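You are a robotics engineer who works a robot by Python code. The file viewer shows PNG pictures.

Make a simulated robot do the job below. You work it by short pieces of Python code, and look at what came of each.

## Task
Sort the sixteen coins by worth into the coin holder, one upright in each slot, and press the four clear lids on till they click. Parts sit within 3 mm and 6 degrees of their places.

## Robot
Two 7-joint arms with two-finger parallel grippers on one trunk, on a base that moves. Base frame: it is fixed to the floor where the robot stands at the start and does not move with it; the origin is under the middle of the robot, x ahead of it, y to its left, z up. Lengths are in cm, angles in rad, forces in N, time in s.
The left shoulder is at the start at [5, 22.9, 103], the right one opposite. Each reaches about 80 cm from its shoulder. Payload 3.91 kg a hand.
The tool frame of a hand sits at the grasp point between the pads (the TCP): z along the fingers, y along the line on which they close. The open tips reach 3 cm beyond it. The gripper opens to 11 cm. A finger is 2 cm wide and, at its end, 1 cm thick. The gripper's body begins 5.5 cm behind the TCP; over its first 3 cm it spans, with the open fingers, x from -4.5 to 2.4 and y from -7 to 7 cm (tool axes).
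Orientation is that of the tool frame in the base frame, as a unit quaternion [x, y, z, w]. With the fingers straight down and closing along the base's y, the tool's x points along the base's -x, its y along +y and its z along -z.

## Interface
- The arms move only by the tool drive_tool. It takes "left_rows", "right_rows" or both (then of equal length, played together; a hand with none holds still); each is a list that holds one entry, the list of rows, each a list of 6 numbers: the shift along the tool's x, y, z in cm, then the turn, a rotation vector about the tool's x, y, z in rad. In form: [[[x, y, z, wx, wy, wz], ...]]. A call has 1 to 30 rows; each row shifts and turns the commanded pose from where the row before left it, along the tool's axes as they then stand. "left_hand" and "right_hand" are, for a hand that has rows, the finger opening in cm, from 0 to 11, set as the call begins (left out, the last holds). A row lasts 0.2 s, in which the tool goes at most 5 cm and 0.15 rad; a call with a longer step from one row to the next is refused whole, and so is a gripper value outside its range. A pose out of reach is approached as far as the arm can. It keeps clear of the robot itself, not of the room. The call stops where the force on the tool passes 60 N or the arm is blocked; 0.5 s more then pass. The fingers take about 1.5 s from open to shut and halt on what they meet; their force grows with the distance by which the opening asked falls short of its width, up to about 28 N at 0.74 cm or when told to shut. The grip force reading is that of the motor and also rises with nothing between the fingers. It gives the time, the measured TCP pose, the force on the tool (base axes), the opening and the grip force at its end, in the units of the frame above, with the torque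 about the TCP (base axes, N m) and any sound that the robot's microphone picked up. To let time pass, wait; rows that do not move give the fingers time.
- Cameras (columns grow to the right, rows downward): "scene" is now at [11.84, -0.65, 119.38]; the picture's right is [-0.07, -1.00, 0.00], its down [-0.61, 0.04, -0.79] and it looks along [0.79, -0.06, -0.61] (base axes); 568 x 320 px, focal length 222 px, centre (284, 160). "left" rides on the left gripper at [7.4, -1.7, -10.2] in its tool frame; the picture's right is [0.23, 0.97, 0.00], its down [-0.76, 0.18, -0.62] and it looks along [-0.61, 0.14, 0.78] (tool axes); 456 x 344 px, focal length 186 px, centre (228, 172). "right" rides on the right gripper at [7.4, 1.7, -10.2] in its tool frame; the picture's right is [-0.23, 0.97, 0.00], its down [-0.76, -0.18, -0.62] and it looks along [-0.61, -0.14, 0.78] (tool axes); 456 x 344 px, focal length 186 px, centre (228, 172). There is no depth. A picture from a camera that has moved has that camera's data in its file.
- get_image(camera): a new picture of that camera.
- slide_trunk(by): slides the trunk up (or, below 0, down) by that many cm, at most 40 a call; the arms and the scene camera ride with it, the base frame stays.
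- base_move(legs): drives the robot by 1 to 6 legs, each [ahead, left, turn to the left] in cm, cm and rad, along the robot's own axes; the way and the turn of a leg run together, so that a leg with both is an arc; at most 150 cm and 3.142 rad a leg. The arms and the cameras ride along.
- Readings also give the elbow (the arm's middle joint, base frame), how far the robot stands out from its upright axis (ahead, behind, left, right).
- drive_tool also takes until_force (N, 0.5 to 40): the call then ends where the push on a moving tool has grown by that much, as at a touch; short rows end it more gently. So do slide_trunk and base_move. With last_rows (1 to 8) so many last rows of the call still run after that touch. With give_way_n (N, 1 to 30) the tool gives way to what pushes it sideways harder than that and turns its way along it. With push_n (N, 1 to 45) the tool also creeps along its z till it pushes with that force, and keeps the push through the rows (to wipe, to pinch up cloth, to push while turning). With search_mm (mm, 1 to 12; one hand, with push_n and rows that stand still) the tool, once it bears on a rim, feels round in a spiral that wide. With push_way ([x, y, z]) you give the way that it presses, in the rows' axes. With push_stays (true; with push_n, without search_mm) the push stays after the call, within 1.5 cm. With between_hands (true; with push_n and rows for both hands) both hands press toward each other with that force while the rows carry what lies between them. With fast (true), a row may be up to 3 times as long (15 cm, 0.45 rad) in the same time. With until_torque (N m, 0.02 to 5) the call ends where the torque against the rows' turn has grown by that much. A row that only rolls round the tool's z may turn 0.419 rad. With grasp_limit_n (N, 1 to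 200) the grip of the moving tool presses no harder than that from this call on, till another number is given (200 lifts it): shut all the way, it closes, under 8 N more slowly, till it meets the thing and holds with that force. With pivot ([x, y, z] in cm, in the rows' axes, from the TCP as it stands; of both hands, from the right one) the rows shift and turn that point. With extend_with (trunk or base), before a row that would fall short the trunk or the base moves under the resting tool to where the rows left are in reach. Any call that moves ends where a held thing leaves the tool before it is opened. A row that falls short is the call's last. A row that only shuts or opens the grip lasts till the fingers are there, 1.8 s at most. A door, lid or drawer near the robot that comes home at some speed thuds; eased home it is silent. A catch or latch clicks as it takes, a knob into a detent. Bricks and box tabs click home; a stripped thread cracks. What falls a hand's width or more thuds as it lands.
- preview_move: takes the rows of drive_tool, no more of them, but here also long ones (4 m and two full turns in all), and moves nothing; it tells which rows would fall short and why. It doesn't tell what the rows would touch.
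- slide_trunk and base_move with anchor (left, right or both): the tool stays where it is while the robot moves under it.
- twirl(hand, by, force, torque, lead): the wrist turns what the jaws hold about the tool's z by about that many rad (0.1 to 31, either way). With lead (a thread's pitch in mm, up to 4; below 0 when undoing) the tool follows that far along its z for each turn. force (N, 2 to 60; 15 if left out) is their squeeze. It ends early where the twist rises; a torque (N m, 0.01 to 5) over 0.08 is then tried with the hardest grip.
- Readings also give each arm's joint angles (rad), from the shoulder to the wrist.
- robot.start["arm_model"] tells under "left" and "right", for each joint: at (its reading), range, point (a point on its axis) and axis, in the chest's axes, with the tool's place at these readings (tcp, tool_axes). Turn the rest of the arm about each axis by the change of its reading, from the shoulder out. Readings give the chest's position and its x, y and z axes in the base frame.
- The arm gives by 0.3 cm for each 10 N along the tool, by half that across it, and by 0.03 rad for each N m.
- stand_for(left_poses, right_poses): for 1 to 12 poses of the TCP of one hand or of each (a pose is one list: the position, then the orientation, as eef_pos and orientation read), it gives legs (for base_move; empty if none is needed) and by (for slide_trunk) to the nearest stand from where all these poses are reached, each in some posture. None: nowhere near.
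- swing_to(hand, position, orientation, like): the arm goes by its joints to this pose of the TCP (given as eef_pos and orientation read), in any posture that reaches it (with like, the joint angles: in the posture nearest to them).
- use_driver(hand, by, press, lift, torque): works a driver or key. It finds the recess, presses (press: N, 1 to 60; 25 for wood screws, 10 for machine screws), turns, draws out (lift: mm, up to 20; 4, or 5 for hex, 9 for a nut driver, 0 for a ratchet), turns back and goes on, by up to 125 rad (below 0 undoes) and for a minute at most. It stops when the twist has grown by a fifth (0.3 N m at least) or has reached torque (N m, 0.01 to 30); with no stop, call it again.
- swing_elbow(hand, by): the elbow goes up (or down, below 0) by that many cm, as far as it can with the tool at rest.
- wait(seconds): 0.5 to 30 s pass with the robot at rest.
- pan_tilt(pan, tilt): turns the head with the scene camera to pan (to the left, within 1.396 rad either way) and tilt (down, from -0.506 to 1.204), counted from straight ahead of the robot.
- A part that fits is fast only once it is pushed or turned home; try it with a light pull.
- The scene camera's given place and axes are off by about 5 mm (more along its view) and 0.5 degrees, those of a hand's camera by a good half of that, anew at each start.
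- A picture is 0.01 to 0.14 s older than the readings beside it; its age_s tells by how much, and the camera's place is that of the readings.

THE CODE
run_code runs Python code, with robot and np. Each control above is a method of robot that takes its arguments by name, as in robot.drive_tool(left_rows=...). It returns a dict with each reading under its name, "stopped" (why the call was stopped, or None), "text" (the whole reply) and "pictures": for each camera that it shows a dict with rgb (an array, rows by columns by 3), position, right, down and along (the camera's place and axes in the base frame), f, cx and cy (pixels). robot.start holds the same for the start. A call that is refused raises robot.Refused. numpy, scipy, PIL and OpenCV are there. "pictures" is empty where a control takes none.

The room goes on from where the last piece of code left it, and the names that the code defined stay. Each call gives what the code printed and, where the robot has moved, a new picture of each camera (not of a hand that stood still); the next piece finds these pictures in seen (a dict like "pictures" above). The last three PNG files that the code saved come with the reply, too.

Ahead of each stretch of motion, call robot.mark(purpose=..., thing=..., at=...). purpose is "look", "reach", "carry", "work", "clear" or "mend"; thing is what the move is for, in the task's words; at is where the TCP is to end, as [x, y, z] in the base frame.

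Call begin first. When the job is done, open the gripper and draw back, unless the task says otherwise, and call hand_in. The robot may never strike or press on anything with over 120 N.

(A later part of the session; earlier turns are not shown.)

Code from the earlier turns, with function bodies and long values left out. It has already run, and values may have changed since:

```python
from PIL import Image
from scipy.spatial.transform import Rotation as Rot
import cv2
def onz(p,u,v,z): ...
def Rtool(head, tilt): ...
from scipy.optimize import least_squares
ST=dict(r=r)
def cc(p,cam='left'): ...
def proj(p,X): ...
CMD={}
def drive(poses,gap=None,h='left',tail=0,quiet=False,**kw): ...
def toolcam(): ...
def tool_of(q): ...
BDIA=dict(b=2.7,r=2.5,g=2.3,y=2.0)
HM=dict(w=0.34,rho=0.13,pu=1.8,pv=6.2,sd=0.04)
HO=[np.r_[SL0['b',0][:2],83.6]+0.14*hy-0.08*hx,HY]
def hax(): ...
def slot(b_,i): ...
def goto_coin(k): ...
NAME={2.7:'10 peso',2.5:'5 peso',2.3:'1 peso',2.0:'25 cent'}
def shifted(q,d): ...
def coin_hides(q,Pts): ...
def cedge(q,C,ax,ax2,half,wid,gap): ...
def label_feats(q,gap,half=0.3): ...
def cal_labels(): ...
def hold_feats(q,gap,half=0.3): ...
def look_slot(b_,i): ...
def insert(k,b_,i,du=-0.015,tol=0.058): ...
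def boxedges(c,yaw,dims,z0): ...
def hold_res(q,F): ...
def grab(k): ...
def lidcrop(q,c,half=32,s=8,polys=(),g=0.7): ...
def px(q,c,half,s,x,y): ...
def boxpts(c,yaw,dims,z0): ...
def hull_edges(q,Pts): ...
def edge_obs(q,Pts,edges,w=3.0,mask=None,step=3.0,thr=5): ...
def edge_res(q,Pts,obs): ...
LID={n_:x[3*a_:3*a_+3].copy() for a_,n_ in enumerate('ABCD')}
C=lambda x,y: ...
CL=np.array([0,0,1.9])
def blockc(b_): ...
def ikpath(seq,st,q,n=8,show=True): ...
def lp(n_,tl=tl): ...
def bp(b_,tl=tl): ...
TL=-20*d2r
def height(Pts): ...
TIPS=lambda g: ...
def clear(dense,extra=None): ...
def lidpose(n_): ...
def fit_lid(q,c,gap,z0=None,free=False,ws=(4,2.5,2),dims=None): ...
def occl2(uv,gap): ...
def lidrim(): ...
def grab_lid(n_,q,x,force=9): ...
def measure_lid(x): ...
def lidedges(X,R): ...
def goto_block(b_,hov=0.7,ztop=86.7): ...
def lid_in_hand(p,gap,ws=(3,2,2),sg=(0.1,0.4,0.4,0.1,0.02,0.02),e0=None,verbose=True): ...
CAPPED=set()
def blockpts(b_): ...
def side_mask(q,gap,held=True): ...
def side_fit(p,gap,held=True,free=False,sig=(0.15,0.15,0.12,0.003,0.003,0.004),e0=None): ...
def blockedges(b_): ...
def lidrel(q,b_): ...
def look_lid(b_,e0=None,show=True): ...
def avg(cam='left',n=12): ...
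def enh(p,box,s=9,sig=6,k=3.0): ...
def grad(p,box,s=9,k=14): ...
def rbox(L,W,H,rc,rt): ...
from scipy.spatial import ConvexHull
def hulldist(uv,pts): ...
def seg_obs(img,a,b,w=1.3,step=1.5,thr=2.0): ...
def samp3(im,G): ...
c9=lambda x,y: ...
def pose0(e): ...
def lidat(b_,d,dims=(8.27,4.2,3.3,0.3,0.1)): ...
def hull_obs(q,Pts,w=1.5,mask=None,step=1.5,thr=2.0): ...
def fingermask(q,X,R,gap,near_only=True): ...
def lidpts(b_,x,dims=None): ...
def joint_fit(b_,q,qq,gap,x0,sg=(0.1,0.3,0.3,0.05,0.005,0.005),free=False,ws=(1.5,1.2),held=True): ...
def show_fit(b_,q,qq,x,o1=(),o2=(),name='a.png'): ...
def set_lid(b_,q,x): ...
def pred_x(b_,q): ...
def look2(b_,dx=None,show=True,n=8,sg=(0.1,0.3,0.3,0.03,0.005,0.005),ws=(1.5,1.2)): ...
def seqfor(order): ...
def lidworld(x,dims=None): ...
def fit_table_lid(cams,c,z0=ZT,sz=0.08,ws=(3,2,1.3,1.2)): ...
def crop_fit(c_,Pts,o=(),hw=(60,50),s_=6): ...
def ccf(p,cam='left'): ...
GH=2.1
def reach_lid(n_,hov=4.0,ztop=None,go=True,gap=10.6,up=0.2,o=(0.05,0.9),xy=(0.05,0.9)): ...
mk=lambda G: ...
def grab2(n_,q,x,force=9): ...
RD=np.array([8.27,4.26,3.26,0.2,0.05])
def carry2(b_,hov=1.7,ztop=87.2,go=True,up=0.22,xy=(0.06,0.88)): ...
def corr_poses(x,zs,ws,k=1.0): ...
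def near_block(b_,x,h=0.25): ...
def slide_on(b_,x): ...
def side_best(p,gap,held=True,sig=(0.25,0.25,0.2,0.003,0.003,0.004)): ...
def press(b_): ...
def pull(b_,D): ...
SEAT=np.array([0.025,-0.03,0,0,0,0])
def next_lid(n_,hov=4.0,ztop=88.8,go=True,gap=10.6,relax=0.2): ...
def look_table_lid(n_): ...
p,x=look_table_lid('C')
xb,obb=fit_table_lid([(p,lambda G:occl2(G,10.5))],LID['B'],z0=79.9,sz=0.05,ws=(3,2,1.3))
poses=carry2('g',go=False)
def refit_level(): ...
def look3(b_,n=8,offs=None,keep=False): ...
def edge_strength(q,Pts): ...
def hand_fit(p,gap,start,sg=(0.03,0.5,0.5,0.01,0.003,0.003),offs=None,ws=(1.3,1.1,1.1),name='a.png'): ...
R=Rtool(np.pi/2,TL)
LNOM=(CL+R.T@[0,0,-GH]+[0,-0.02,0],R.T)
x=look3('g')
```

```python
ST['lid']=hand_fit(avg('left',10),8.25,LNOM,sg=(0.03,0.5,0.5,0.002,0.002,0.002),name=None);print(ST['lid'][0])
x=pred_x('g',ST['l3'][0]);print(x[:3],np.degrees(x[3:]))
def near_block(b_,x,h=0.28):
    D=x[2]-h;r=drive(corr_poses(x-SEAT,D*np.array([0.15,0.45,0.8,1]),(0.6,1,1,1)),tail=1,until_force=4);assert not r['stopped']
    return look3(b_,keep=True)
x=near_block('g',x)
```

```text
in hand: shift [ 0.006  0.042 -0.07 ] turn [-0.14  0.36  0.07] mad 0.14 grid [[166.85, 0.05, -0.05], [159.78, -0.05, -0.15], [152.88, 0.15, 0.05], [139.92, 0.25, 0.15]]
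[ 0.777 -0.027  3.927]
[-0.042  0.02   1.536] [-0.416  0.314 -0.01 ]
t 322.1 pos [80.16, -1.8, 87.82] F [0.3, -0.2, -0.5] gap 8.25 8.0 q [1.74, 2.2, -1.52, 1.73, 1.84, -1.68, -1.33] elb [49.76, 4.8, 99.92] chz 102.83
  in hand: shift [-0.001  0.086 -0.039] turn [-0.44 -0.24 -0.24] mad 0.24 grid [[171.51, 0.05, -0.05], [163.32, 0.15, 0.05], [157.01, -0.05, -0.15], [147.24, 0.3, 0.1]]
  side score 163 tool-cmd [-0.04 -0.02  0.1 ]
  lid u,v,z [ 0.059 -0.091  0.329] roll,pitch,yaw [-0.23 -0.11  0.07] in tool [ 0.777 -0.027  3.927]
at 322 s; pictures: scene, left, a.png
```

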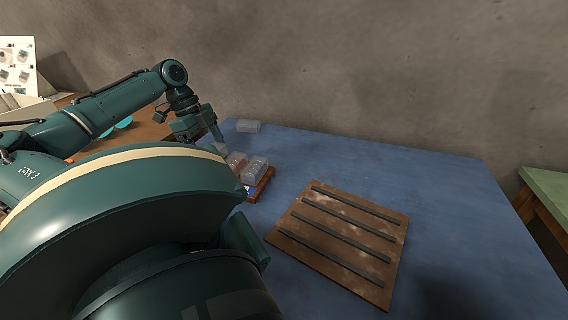

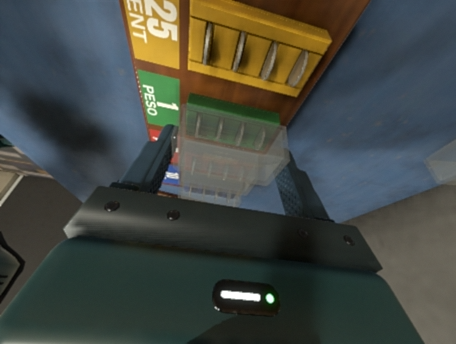

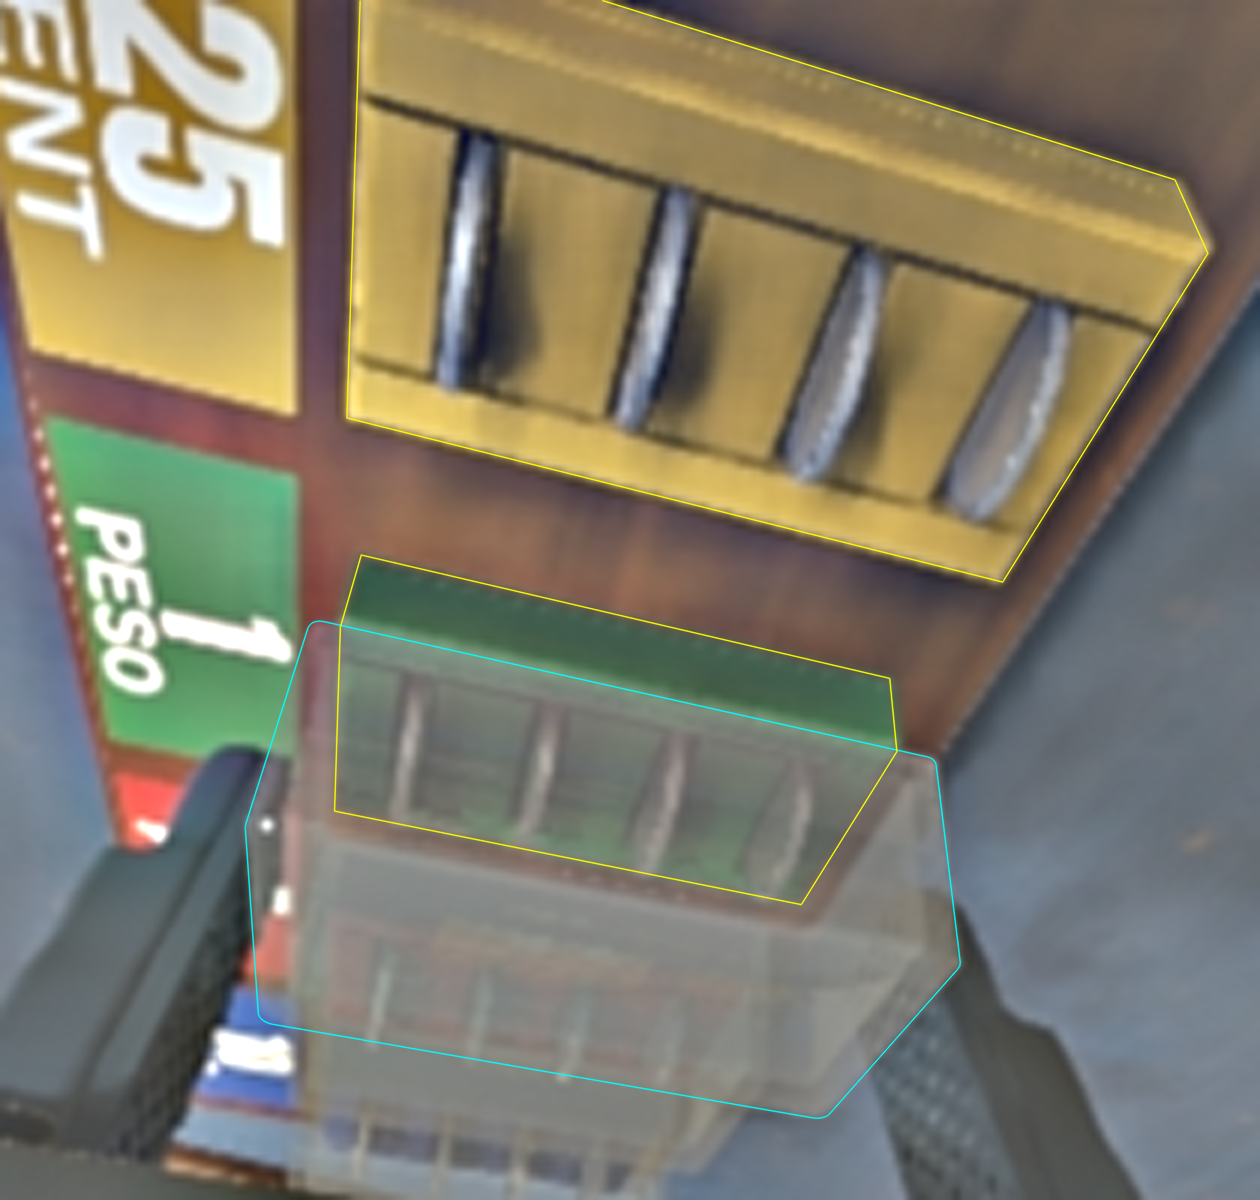

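```python
def slide_on(b_,x):
    zs=np.array([0.08,0.22,0.4,0.65,0.95,1.25,1.5,1.7,1.85,1.95])+(x[2]-0.33)*np.array([0.2,0.6,1,1,1,1,1,1,1,1]);z0=CMD['left'][0][2]
    r=drive(corr_poses(x-SEAT,zs,[0.8]+[1]*9),until_force=3)
    p=avg('left',6);gap=r['left_finger_gap'];new=hand_fit(p,gap,ST['lid'],name=None);slip=np.linalg.norm(new[0]-ST['lid'][0])
    q=side_best(p,gap);x=pred_x(b_,q);print('  went',z0-CMD['left'][0][2],'lid (as held)',x[:3],np.degrees(x[3:]),'slip',slip)
    Image.fromarray(np.hstack([crop_fit(q,lidpts(b_,x),(),(70,65),6),enh(q,(160,70,300,200),6,8,2.5)])).save('b.png');return x,slip
def press(b_,D=1.0):
    Xc,Rc=CMD['left']
    robot.mark(purpose="work",thing="press the clear lid on the %s block till it clicks"%NAME[BDIA[b_]],at=(Xc+[0,0,-0.2]).tolist())
    r=drive([(Xc+[0,0,-z*D/1.12],Rc) for z in(0.04,0.15,0.35,0.55,0.75,0.92,1.05,1.12)],gap=0,grasp_limit_n=22,until_force=24,tail=1);return r
x,slip=slide_on('g',x)
if x[2]<-1.15 and slip<0.15: r=press('g',1.05)
```

```text
t 324.5 pos [80.07, -1.83, 86.2] F [-0.1, -0.4, 0.8] gap 8.25 7.5 q [1.73, 2.21, -1.57, 1.74, 1.83, -1.64, -1.34] elb [49.37, 4.5, 99.99] chz 102.83
   ["stopped in row 10 (left hand): the force on the tool changed by as much as was asked; the commanded pose now lies on the row's line, as far along as the tool got"]
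  in hand: shift [ 0.005 -0.009 -0.025] turn [ 0.41 -0.16  0.06] mad 0.09 grid [[189.36, 0.05, 0.0], [184.12, -0.05, -0.1], [171.72, 0.15, 0.1], [149.47, -0.15, -0.2]]
  side score 141 tool-cmd [-0.03 -0.06  0.07]
  went 1.5501450511726205 lid (as held) [ 0.038 -0.028 -1.26 ] [ 0.509 -0.142  0.233] slip 0.027388957488022295
t 326.5 pos [80.06, -1.87, 86.06] F [0.0, 1.9, 20.7] gap 8.24 22.1 q [1.73, 2.21, -1.58, 1.73, 1.83, -1.63, -1.35] elb [49.55, 4.47, 99.99] chz 102.76
   ['heard: snap']
at 327 s; pictures: scene, left, b.png
```

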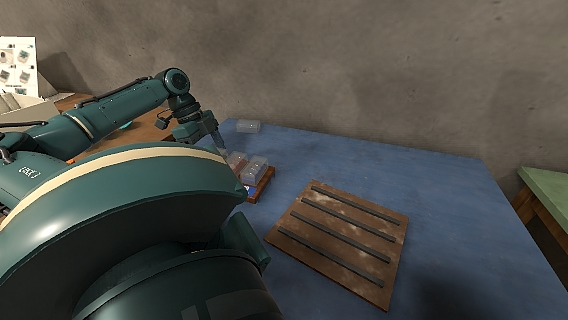

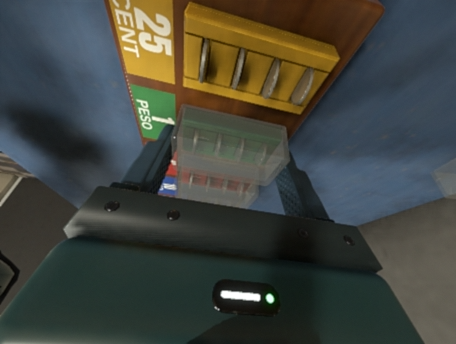

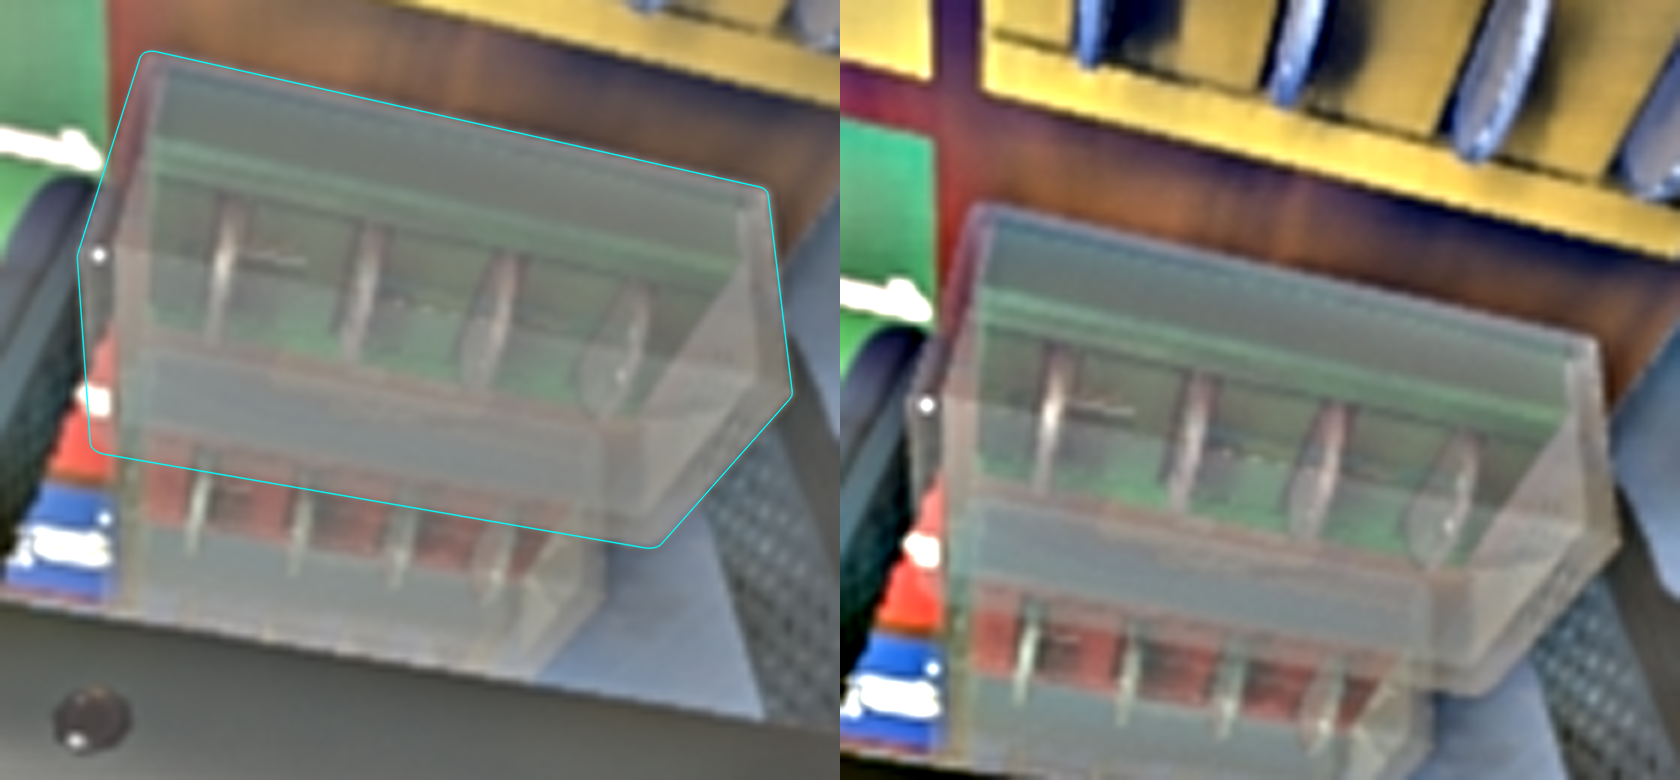

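```python
def pull(b_,D):
    Xc,Rc=CMD['left']
    robot.mark(purpose="work",thing="light pull on the %s block's lid"%NAME[BDIA[b_]],at=(Xc+[0,0,D]).tolist())
    r=drive([(Xc+[0,0,z*D],Rc) for z in(0.26,0.6,0.86,1)],tail=2)
    p=avg('left',8);ST['lid']=hand_fit(p,r['left_finger_gap'],ST['lid'],name=None);q=side_best(p,r['left_finger_gap']);x=pred_x(b_,q);print('  lid',x[:3],np.degrees(x[3:]))
    Image.fromarray(np.hstack([crop_fit(q,lidpts(b_,x),(),(70,65),6),enh(q,(160,70,300,200),6,8,2.5)])).save('b.png');return r,x
r,x=pull('g',1.06)
if r['left_force'][2]<-1.8 and x[2]<-1.32:
    CAPPED.add('g');next_lid('B',relax=0.15);p,x=look_table_lid('B')
```

```text
t 327.8 pos [80.07, -1.88, 86.07] F [-0.3, -0.4, -6.0] gap 8.24 21.5 q [1.73, 2.21, -1.57, 1.74, 1.83, -1.63, -1.35] elb [49.34, 4.38, 99.9] chz 102.73
  in hand: shift [ 0. -0.  0.] turn [0. 0. 0.] mad 0.11 grid [[191.25, -0.0, 0.0], [181.5, -0.1, -0.1], [178.37, 0.1, 0.1], [149.92, 0.2, 0.2]]
  side score 145 tool-cmd [-0.04 -0.07 -0.08]
  lid [ 0.028 -0.054 -1.403] [ 0.323 -0.117  0.207]
  clear (0.7, 0, 120) (1.91, 12, 105) 18
   every row is in reach
t 332.2 pos [104.95, 3.0, 87.73] F [-0.1, 0.3, -0.3] gap 10.65 0.0 q [1.48, 1.53, -1.35, 0.95, 1.4, -1.34, 0.28] elb [68.86, -1.44, 102.59] chz 102.51
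  lid [105.4     3.122   1.881  80.006] scores [151, 151, 134, 130, 129, 119, 116, 106] 170
  to go [ 0.053 -0.096 -3.985] tool-cmd [-0.113 -0.02   0.092]
at 332 s; pictures: scene, left, b.png, a.png
```

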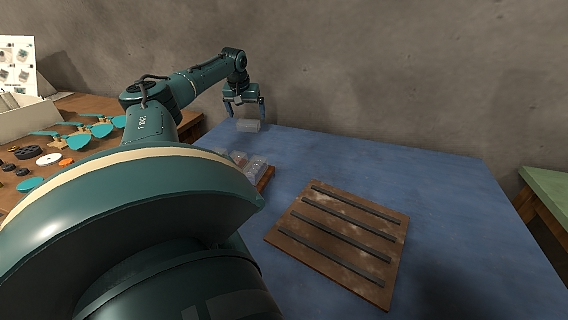

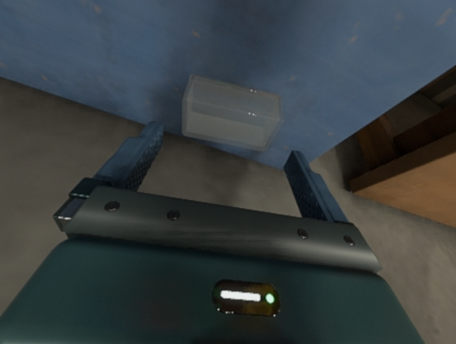

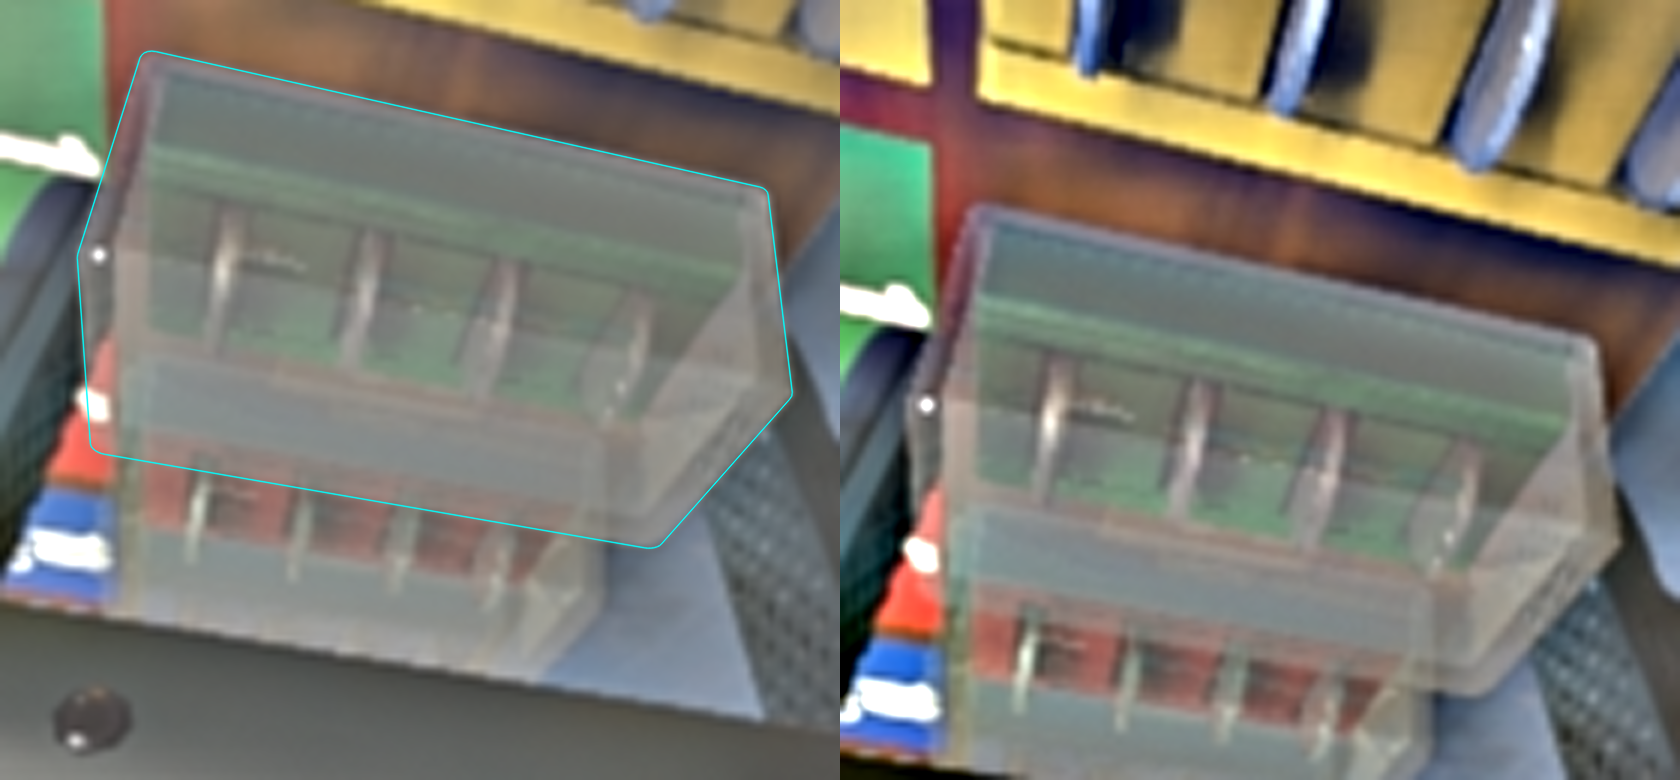

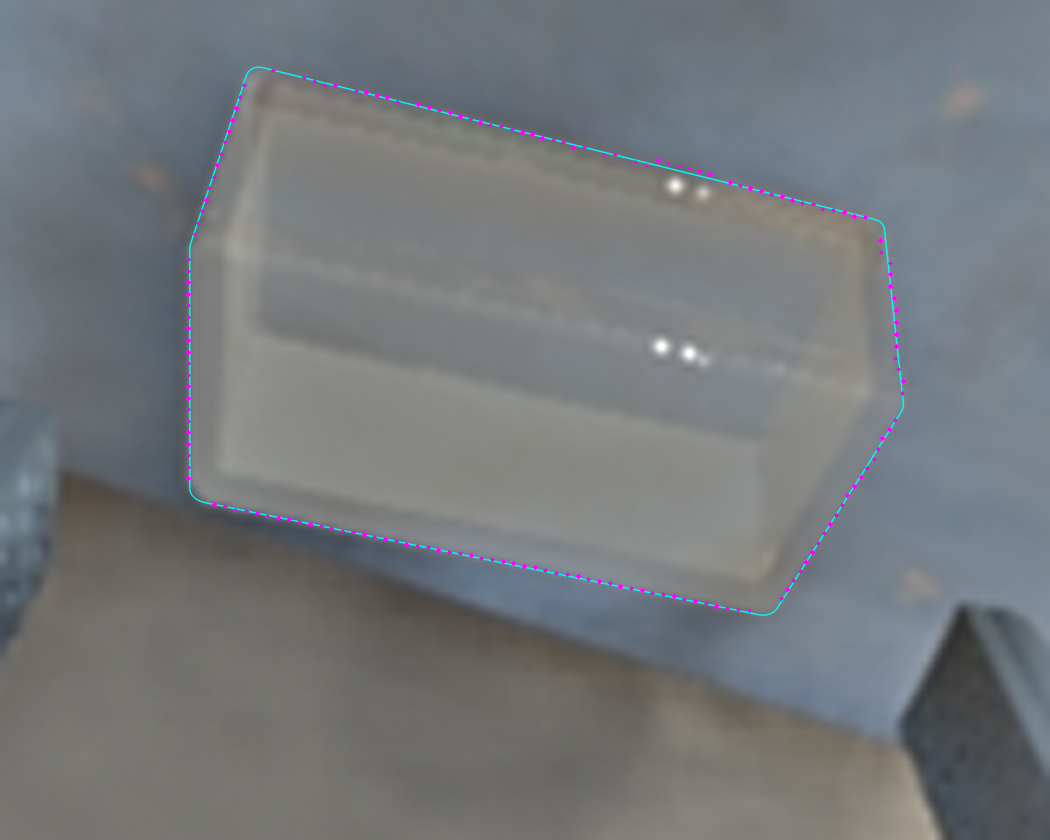

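```python
ST['qg']=ST['l3'][0]
grab2('B',p,x)
ST['lid']=hand_fit(avg('left',10),8.25,LNOM,sg=(0.03,0.5,0.5,0.002,0.002,0.002));ST['lid0']=ST['lid'];print(ST['lid'][0])
poses=carry2('y',go=False,ztop=86.7,up=0.25);print(np.array([X+R@ST['lid'][0] for X,R in poses]).round(1))
```

```text
to go [ 0.053 -0.096 -3.985] 0.30350278258289565
t 335.4 pos [105.01, 2.78, 83.93] F [-0.8, 1.1, -0.2] gap 8.28 8.4 q [1.38, 1.54, -1.41, 0.97, 1.48, -1.22, 0.32] elb [68.61, -1.66, 102.24] chz 102.51
  in hand: shift [ 0.017 -0.164  0.024] turn [2.4  0.   0.47] mad 0.19 grid [[180.84, -0.15, 0.0], [174.67, -0.0, 0.05], [167.23, -0.3, -0.1], [150.07, 0.1, 0.15]]
  lid in tool [ 0.634 -0.004  3.877]
  in hand: shift [ 0.017 -0.171 -0.007] turn [0.38 0.04 0.33] mad 0.34 grid [[181.75, -0.15, 0.0], [175.68, -0.0, 0.05], [168.23, -0.3, -0.1], [151.69, 0.1, 0.15]]
[ 0.573 -0.004  3.934]
  clear (8.15, 0, 120) (1.0, 89, 90) 20
   every row is in reach
[[105.7   3.2  80.5]
 [105.6   3.2  81.7]
 [105.    3.2  82.8]
 [103.7   3.2  83.9]
 [102.2   3.3  84.7]
 [100.5   3.3  85.3]
 [ 98.7   3.3  85.8]
 [ 96.8   3.4  86.2]
 [ 94.9   3.4  86.5]
 [ 93.    3.4  86.6]
 [ 91.1   3.5  86.7]
 [ 89.2   3.5  86.7]
 [ 87.3   3.5  86.7]
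 [ 85.4   3.6  86.7]
 [ 83.6   3.6  86.7]
 [ 81.9   3.7  86.7]
 [ 80.5   3.7  86.7]
 [ 79.6   3.7  86.6]
 [ 79.4   3.7  85.9]
 [ 79.4   3.7  85.2]]
at 335 s; pictures: scene, left, a.png
```

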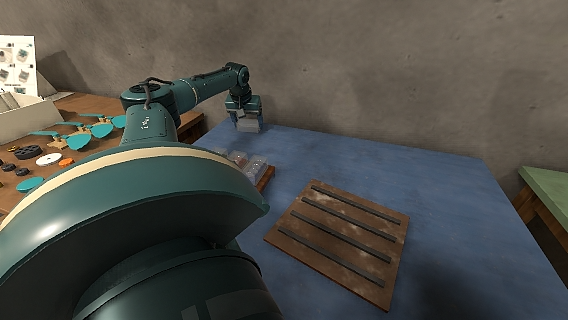

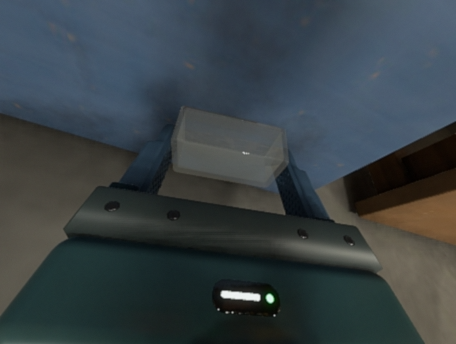

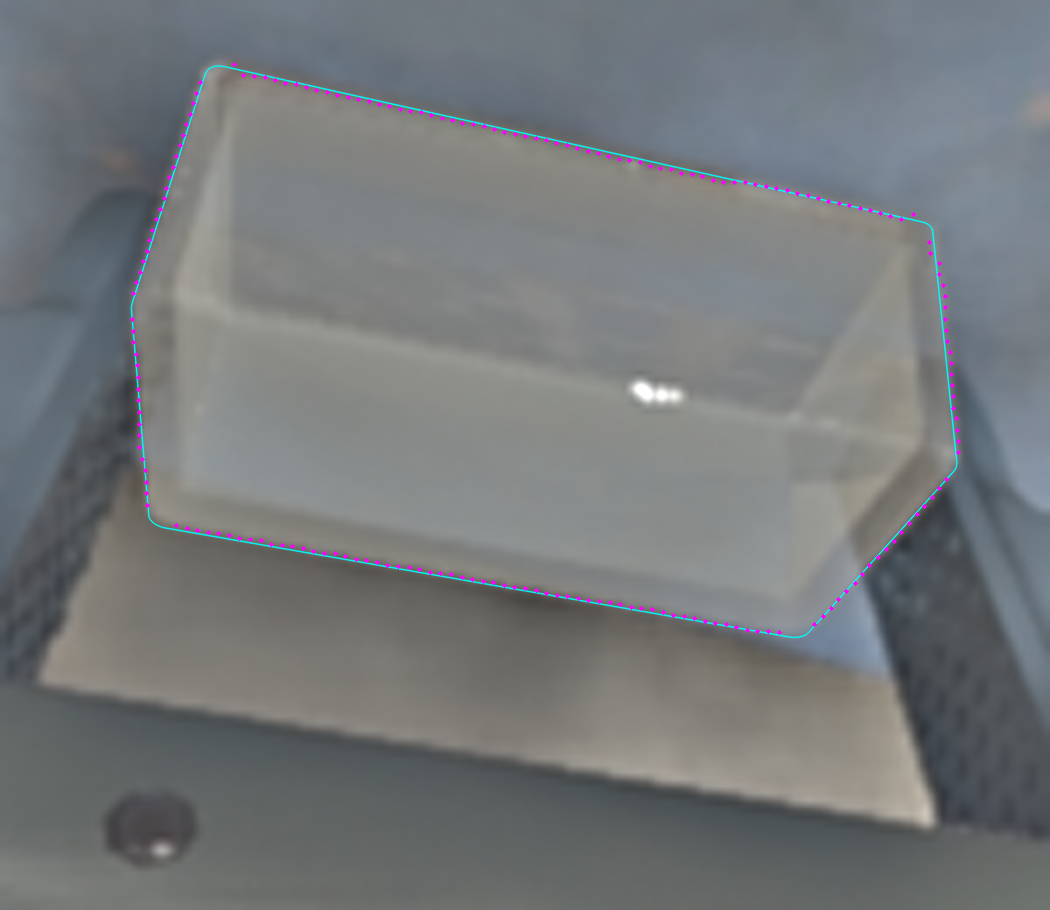

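```python
ST['lid']=(np.array([0.68,-0.02,3.87]),LNOM[1])
carry2('y',ztop=86.9,up=0.25)
ST['lid']=LNOM
x=look3('y')
```

```text
clear (8.15, 0, 120) (1.19, 89, 90) 20
   every row is in reach
t 339.8 pos [79.29, 4.34, 89.07] F [-0.3, 0.1, -0.5] gap 8.28 8.1 q [1.62, 2.2, -1.45, 1.52, 1.88, -1.73, -1.53] elb [49.61, 4.76, 102.08] chz 102.8
  in hand: shift [ 0.018 -0.116 -0.037] turn [ 1.12 -0.17  0.18] mad 0.14 grid [[168.83, -0.1, -0.05], [163.0, -0.0, 0.05], [150.28, -0.2, -0.15], [141.14, 0.15, 0.1]]
  side score 53 tool-cmd [-0.06 -0.06 -0.  ]
  lid u,v,z [ 0.002 -0.1    1.631] roll,pitch,yaw [ 0.84 -0.39  0.14] in tool [0.658 0.004 3.934]
at 340 s; pictures: scene, left, a.png
```

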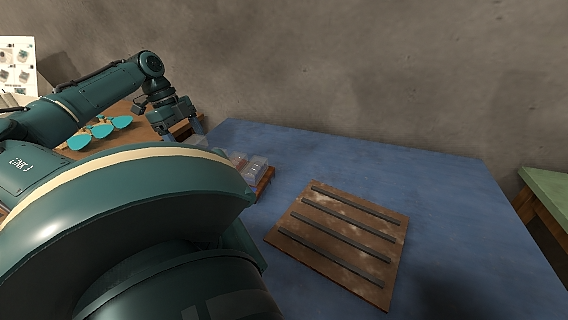

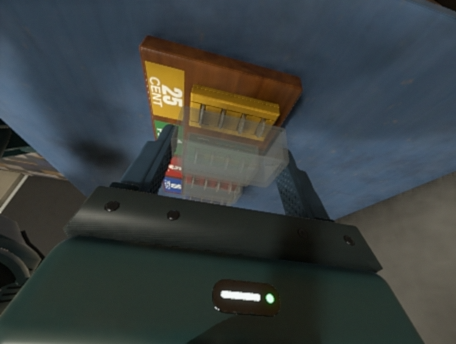

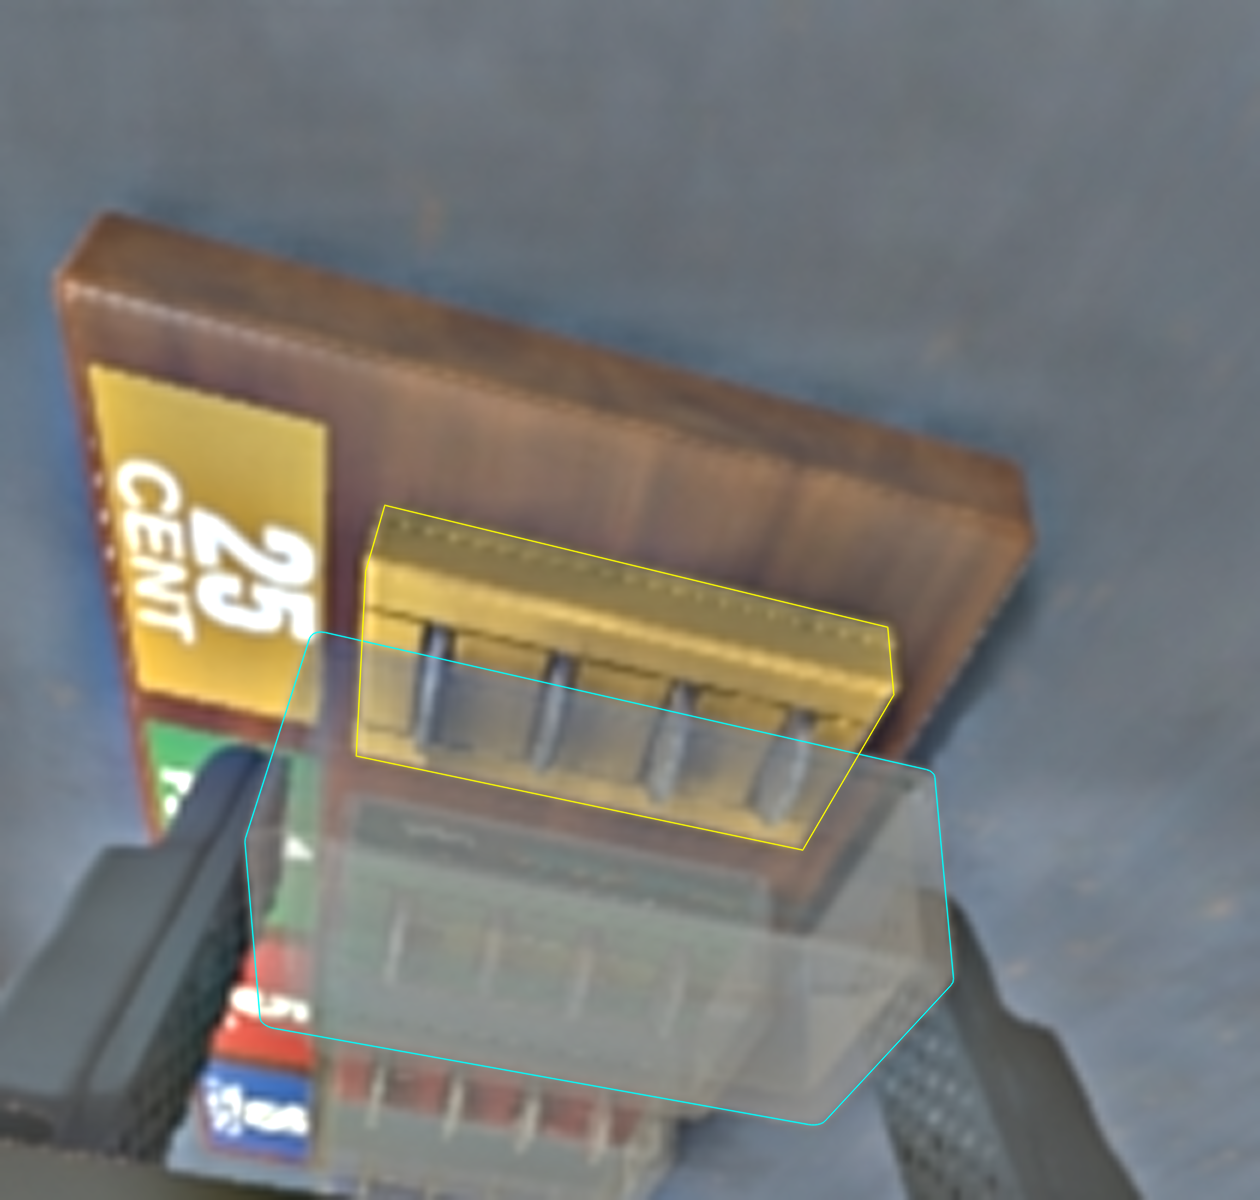

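```python
ST['lid']=hand_fit(avg('left',12),8.28,LNOM,sg=(0.03,0.5,0.5,0.002,0.002,0.002),name='b.png');print(ST['lid'][0])
zB=HO[0][2]-HM['Hb']-0.05;ux,uy=hax();O=slot('b',0)
def uline(u,v0,v1): return np.array([O+ux*u+uy*v+[0,0,zB-O[2]] for v in(v0,v1)])
def u_of(q,pts): return np.array([(onz(q,a,b,zB)-O)@ux for a,b in pts])
def base_u(q,vc,us=(-5.2,7.4),w=4):
    out=[]
    for u,(a,b) in zip(us,((-1.0,3.0),(0.5,3.0))):
        uv=proj(q,uline(u,vc+a,vc+b));o=seg_obs(q['f32'],uv[0],uv[1],w=w,step=1.0,thr=4);out.append(o)
    return out
qg=ST['qg'];qy=ST['l3'][0]
def blue_edge(q,vc,u,a,b,w=4):
    # outer wood/table border by colour: red minus blue crossing half way
    uv=proj(q,uline(u,vc+a,vc+b));t=(uv[1]-uv[0]);Ln=np.linalg.norm(t);t/=Ln;nv=np.array([-t[1],t[0]]);ss_=np.linspace(-w,w,81);img=q['f32'][...,0]-q['f32'][...,2];out=[]
    for s_ in np.arange(0,Ln,1.0):
        G=uv[0]+t*s_+ss_[:,None]*nv;I=samp3(img,G);g=np.abs(np.gradient(I));m=np.argmax(g);ww=np.clip(g-0.6*g[m],0,None)*(np.abs(ss_-ss_[m])<1.5);out.append(uv[0]+t*s_+nv*(ww@ss_)/ww.sum())
    return np.array(out)
for nm,q,vc in(('g',qg,12.4),('y',qy,18.6)):
    for u in(-5.3,7.5):
        o=blue_edge(q,vc,u,0.5 if u>0 else -1,3.0);uu=u_of(q,o);print(nm,u,np.median(uu).round(3),uu.std().round(3),len(uu))
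print(pred_x('y',qy))
```

```text
in hand: shift [ 0.018 -0.114 -0.042] turn [ 0.22 -0.09  0.11] mad 0.20 grid [[167.43, -0.1, -0.05], [161.77, -0.0, 0.05], [148.94, -0.2, -0.15], [139.59, 0.15, 0.1]]
[0.633 0.002 3.949]
g -5.3 -5.156 0.009 47
g 7.5 7.815 0.01 27
y -5.3 -5.114 0.007 46
y 7.5 7.805 0.174 26
[ 0.    -0.129  1.625 -0.001 -0.005  0.001]
at 340 s; pictures: b.png
```

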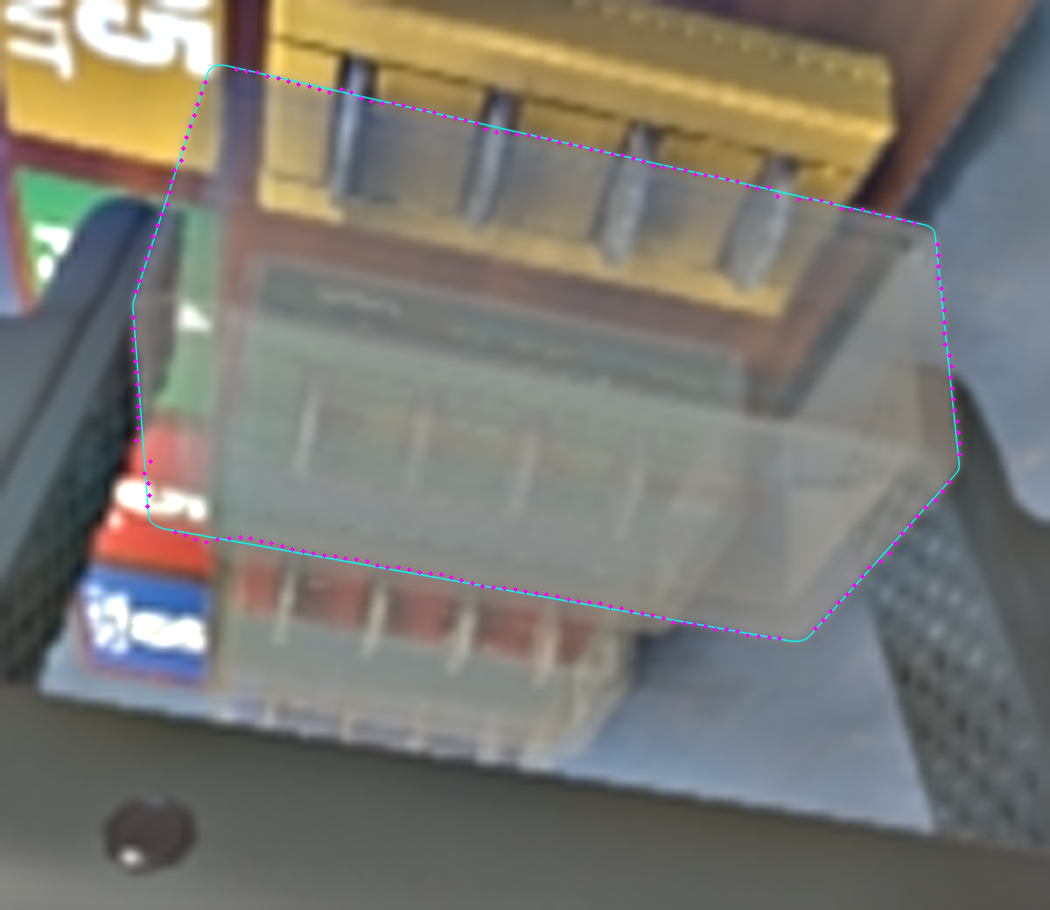

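```python
x=pred_x('y',qy)+[-0.01,0.045,0.06,0,0,0]
x=near_block('y',x,h=0.3);qy=ST['l3'][0]
def base_corr(q):
    a=np.median(u_of(q,blue_edge(q,18.6,-5.15,-1,3.0)));uu=u_of(q,blue_edge(q,18.6,7.8,0.5,3.0));b=np.median(uu);k=12.971/(b-a)
    c=slot('y',0)+ux*HM['ub']+uy*1.5+[0,0,-1.45];d=(q['position']-c)*(k-1);dd=np.array([d@ux,d@uy,d[2]])
    um=(c-O)@ux;du=(-5.156+7.815)/2-(um+((a+b)/2-um)*k)-dd[0]*0
    print('  base edges',a,b,uu.std().round(3),'scale',k,'corr',dd,'du',du);return dd
dd=base_corr(qy)
```

```text
t 341.0 pos [79.16, 4.41, 87.77] F [-0.6, -0.6, -0.1] gap 8.28 8.5 q [1.64, 2.21, -1.49, 1.52, 1.88, -1.7, -1.56] elb [49.54, 4.63, 101.8] chz 102.8
  in hand: shift [-0.005  0.072  0.004] turn [-0.63 -0.02  0.02] mad 0.22 grid [[174.7, 0.05, 0.0], [166.29, 0.15, 0.1], [161.77, -0.05, -0.1], [149.63, -0.05, 0.15]]
  side score 41 tool-cmd [-0.18 -0.13 -0.09]
  lid u,v,z [-0.071 -0.102  0.145] roll,pitch,yaw [ 0.42 -0.49 -0.36] in tool [0.633 0.002 3.949]
  base edges -5.1053605942345355 7.7522864576606 0.006 scale 1.008815994687625 corr [-0.016  0.09   0.112] du 0.01846376198888877
at 341 s; pictures: scene, left, a.png
```

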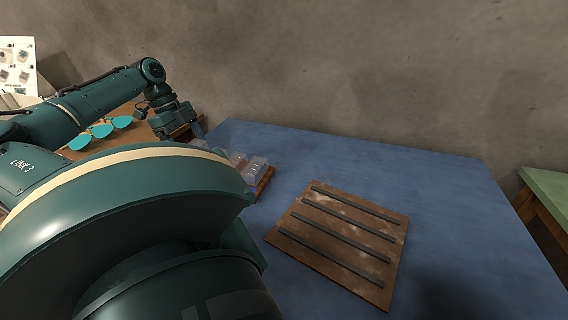

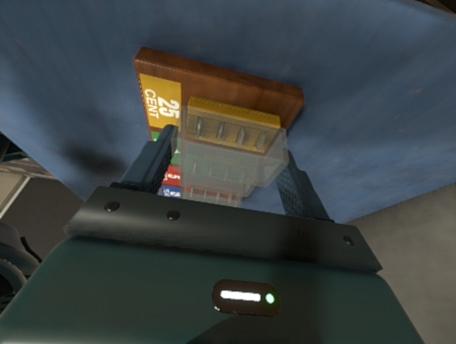

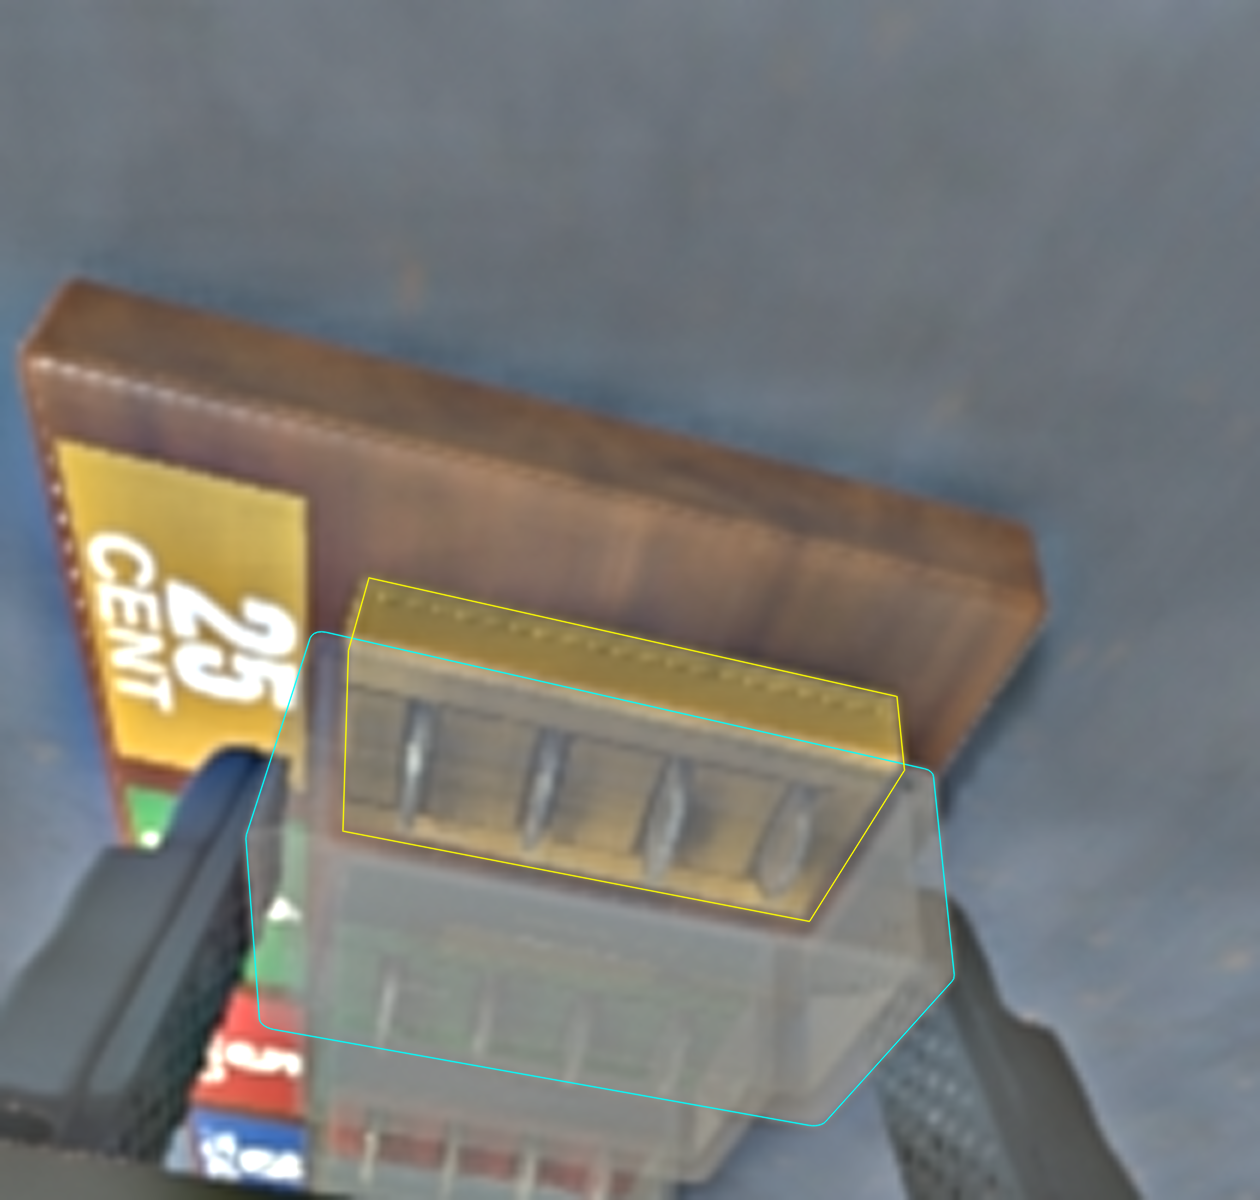

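```python
x=np.array([-0.08,-0.012,0.257,0,0,0])
zs=np.array([0.03,0.14,0.32,0.58,0.88,1.18,1.43,1.63,1.78,1.88]);z0=CMD['left'][0][2]
r=drive(corr_poses(x-SEAT,zs,[1]*10),until_force=3)
p=avg('left',8);gap=r['left_finger_gap'];new=hand_fit(p,gap,ST['lid'],name=None);slip=np.linalg.norm(new[0]-ST['lid'][0])
q=side_best(p,gap);x=pred_x('y',q);print('  went',z0-CMD['left'][0][2],'lid (as held)',x[:3],np.degrees(x[3:]),'slip',slip)
Image.fromarray(np.hstack([crop_fit(q,lidpts('y',x),(),(70,65),6),enh(q,(160,70,300,200),6,8,2.5)])).save('b.png')
```

```text
t 342.9 pos [79.5, 4.51, 86.73] F [-0.6, -0.7, 0.0] gap 8.28 8.4 q [1.64, 2.21, -1.52, 1.52, 1.88, -1.68, -1.56] elb [49.5, 4.58, 101.61] chz 102.8
   ["stopped in row 7 (left hand): the force on the tool changed by as much as was asked; the commanded pose now lies on the row's line, as far along as the tool got"]
  in hand: shift [-0. -0.  0.] turn [ 0. -0.  0.] mad 0.25 grid [[171.05, -0.0, 0.0], [161.36, 0.1, 0.1], [154.35, -0.1, -0.1], [151.64, 0.15, 0.25]]
  side score 39 tool-cmd [-0.19 -0.24 -0.09]
  went 1.0044373833274989 lid (as held) [-0.01  -0.233 -0.858] [ 0.299 -0.211 -0.434] slip 4.989832062680071e-15
at 343 s; pictures: scene, left, b.png
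```

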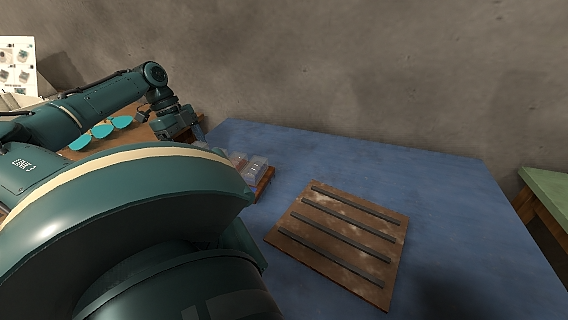

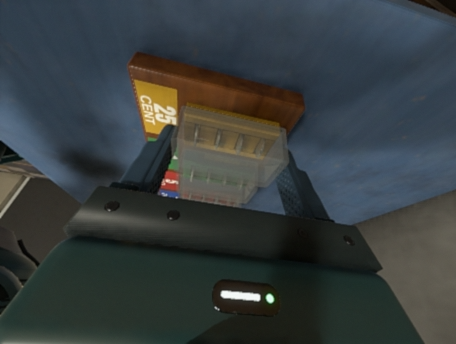

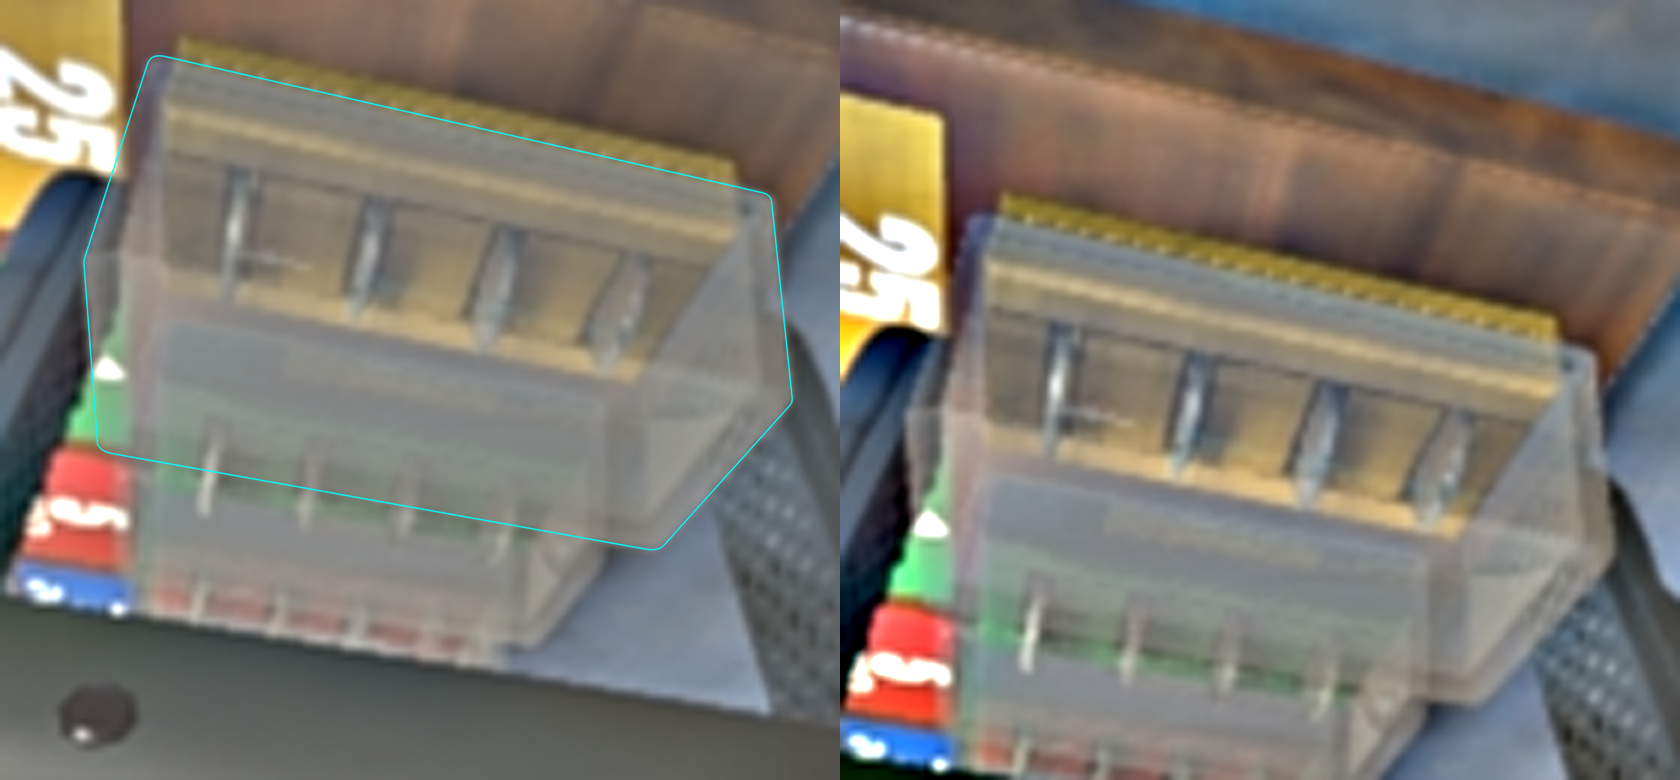

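```python
dd=base_corr(q);print(x[:3]+dd,tool_of(q)[0]+dd[0]*ux+dd[1]*uy+[0,0,dd[2]],CMD['left'][0],tool_of(cc(p))[0],r['left_moment'])
bx=(120,40,340,200);im=enh(q,bx,6,8,1.5).copy()
for P_,col in[(lidpts('y',x),(0,255,255)),(blockpts('y'),(255,255,0))]:
    uv=proj(q,P_);uv=uv[ConvexHull(uv).vertices];cv2.polylines(im,[np.round((uv-bx[:2])*6*16-8).astype(np.int32)],True,col,1,cv2.LINE_AA,4)
Image.fromarray(im).save('a.png')
```

```text
base edges -5.063845674125905 7.635426738009097 0.014 scale 1.021397098908229 corr [-0.037  0.217  0.251] du 0.07467609195935476
[-0.047 -0.016 -0.607] [79.265  4.409 86.891] [79.521  4.44  86.73 ] [79.295  4.45  86.917] [0.0, 0.04, 0.0]
at 343 s; pictures: a.png
```

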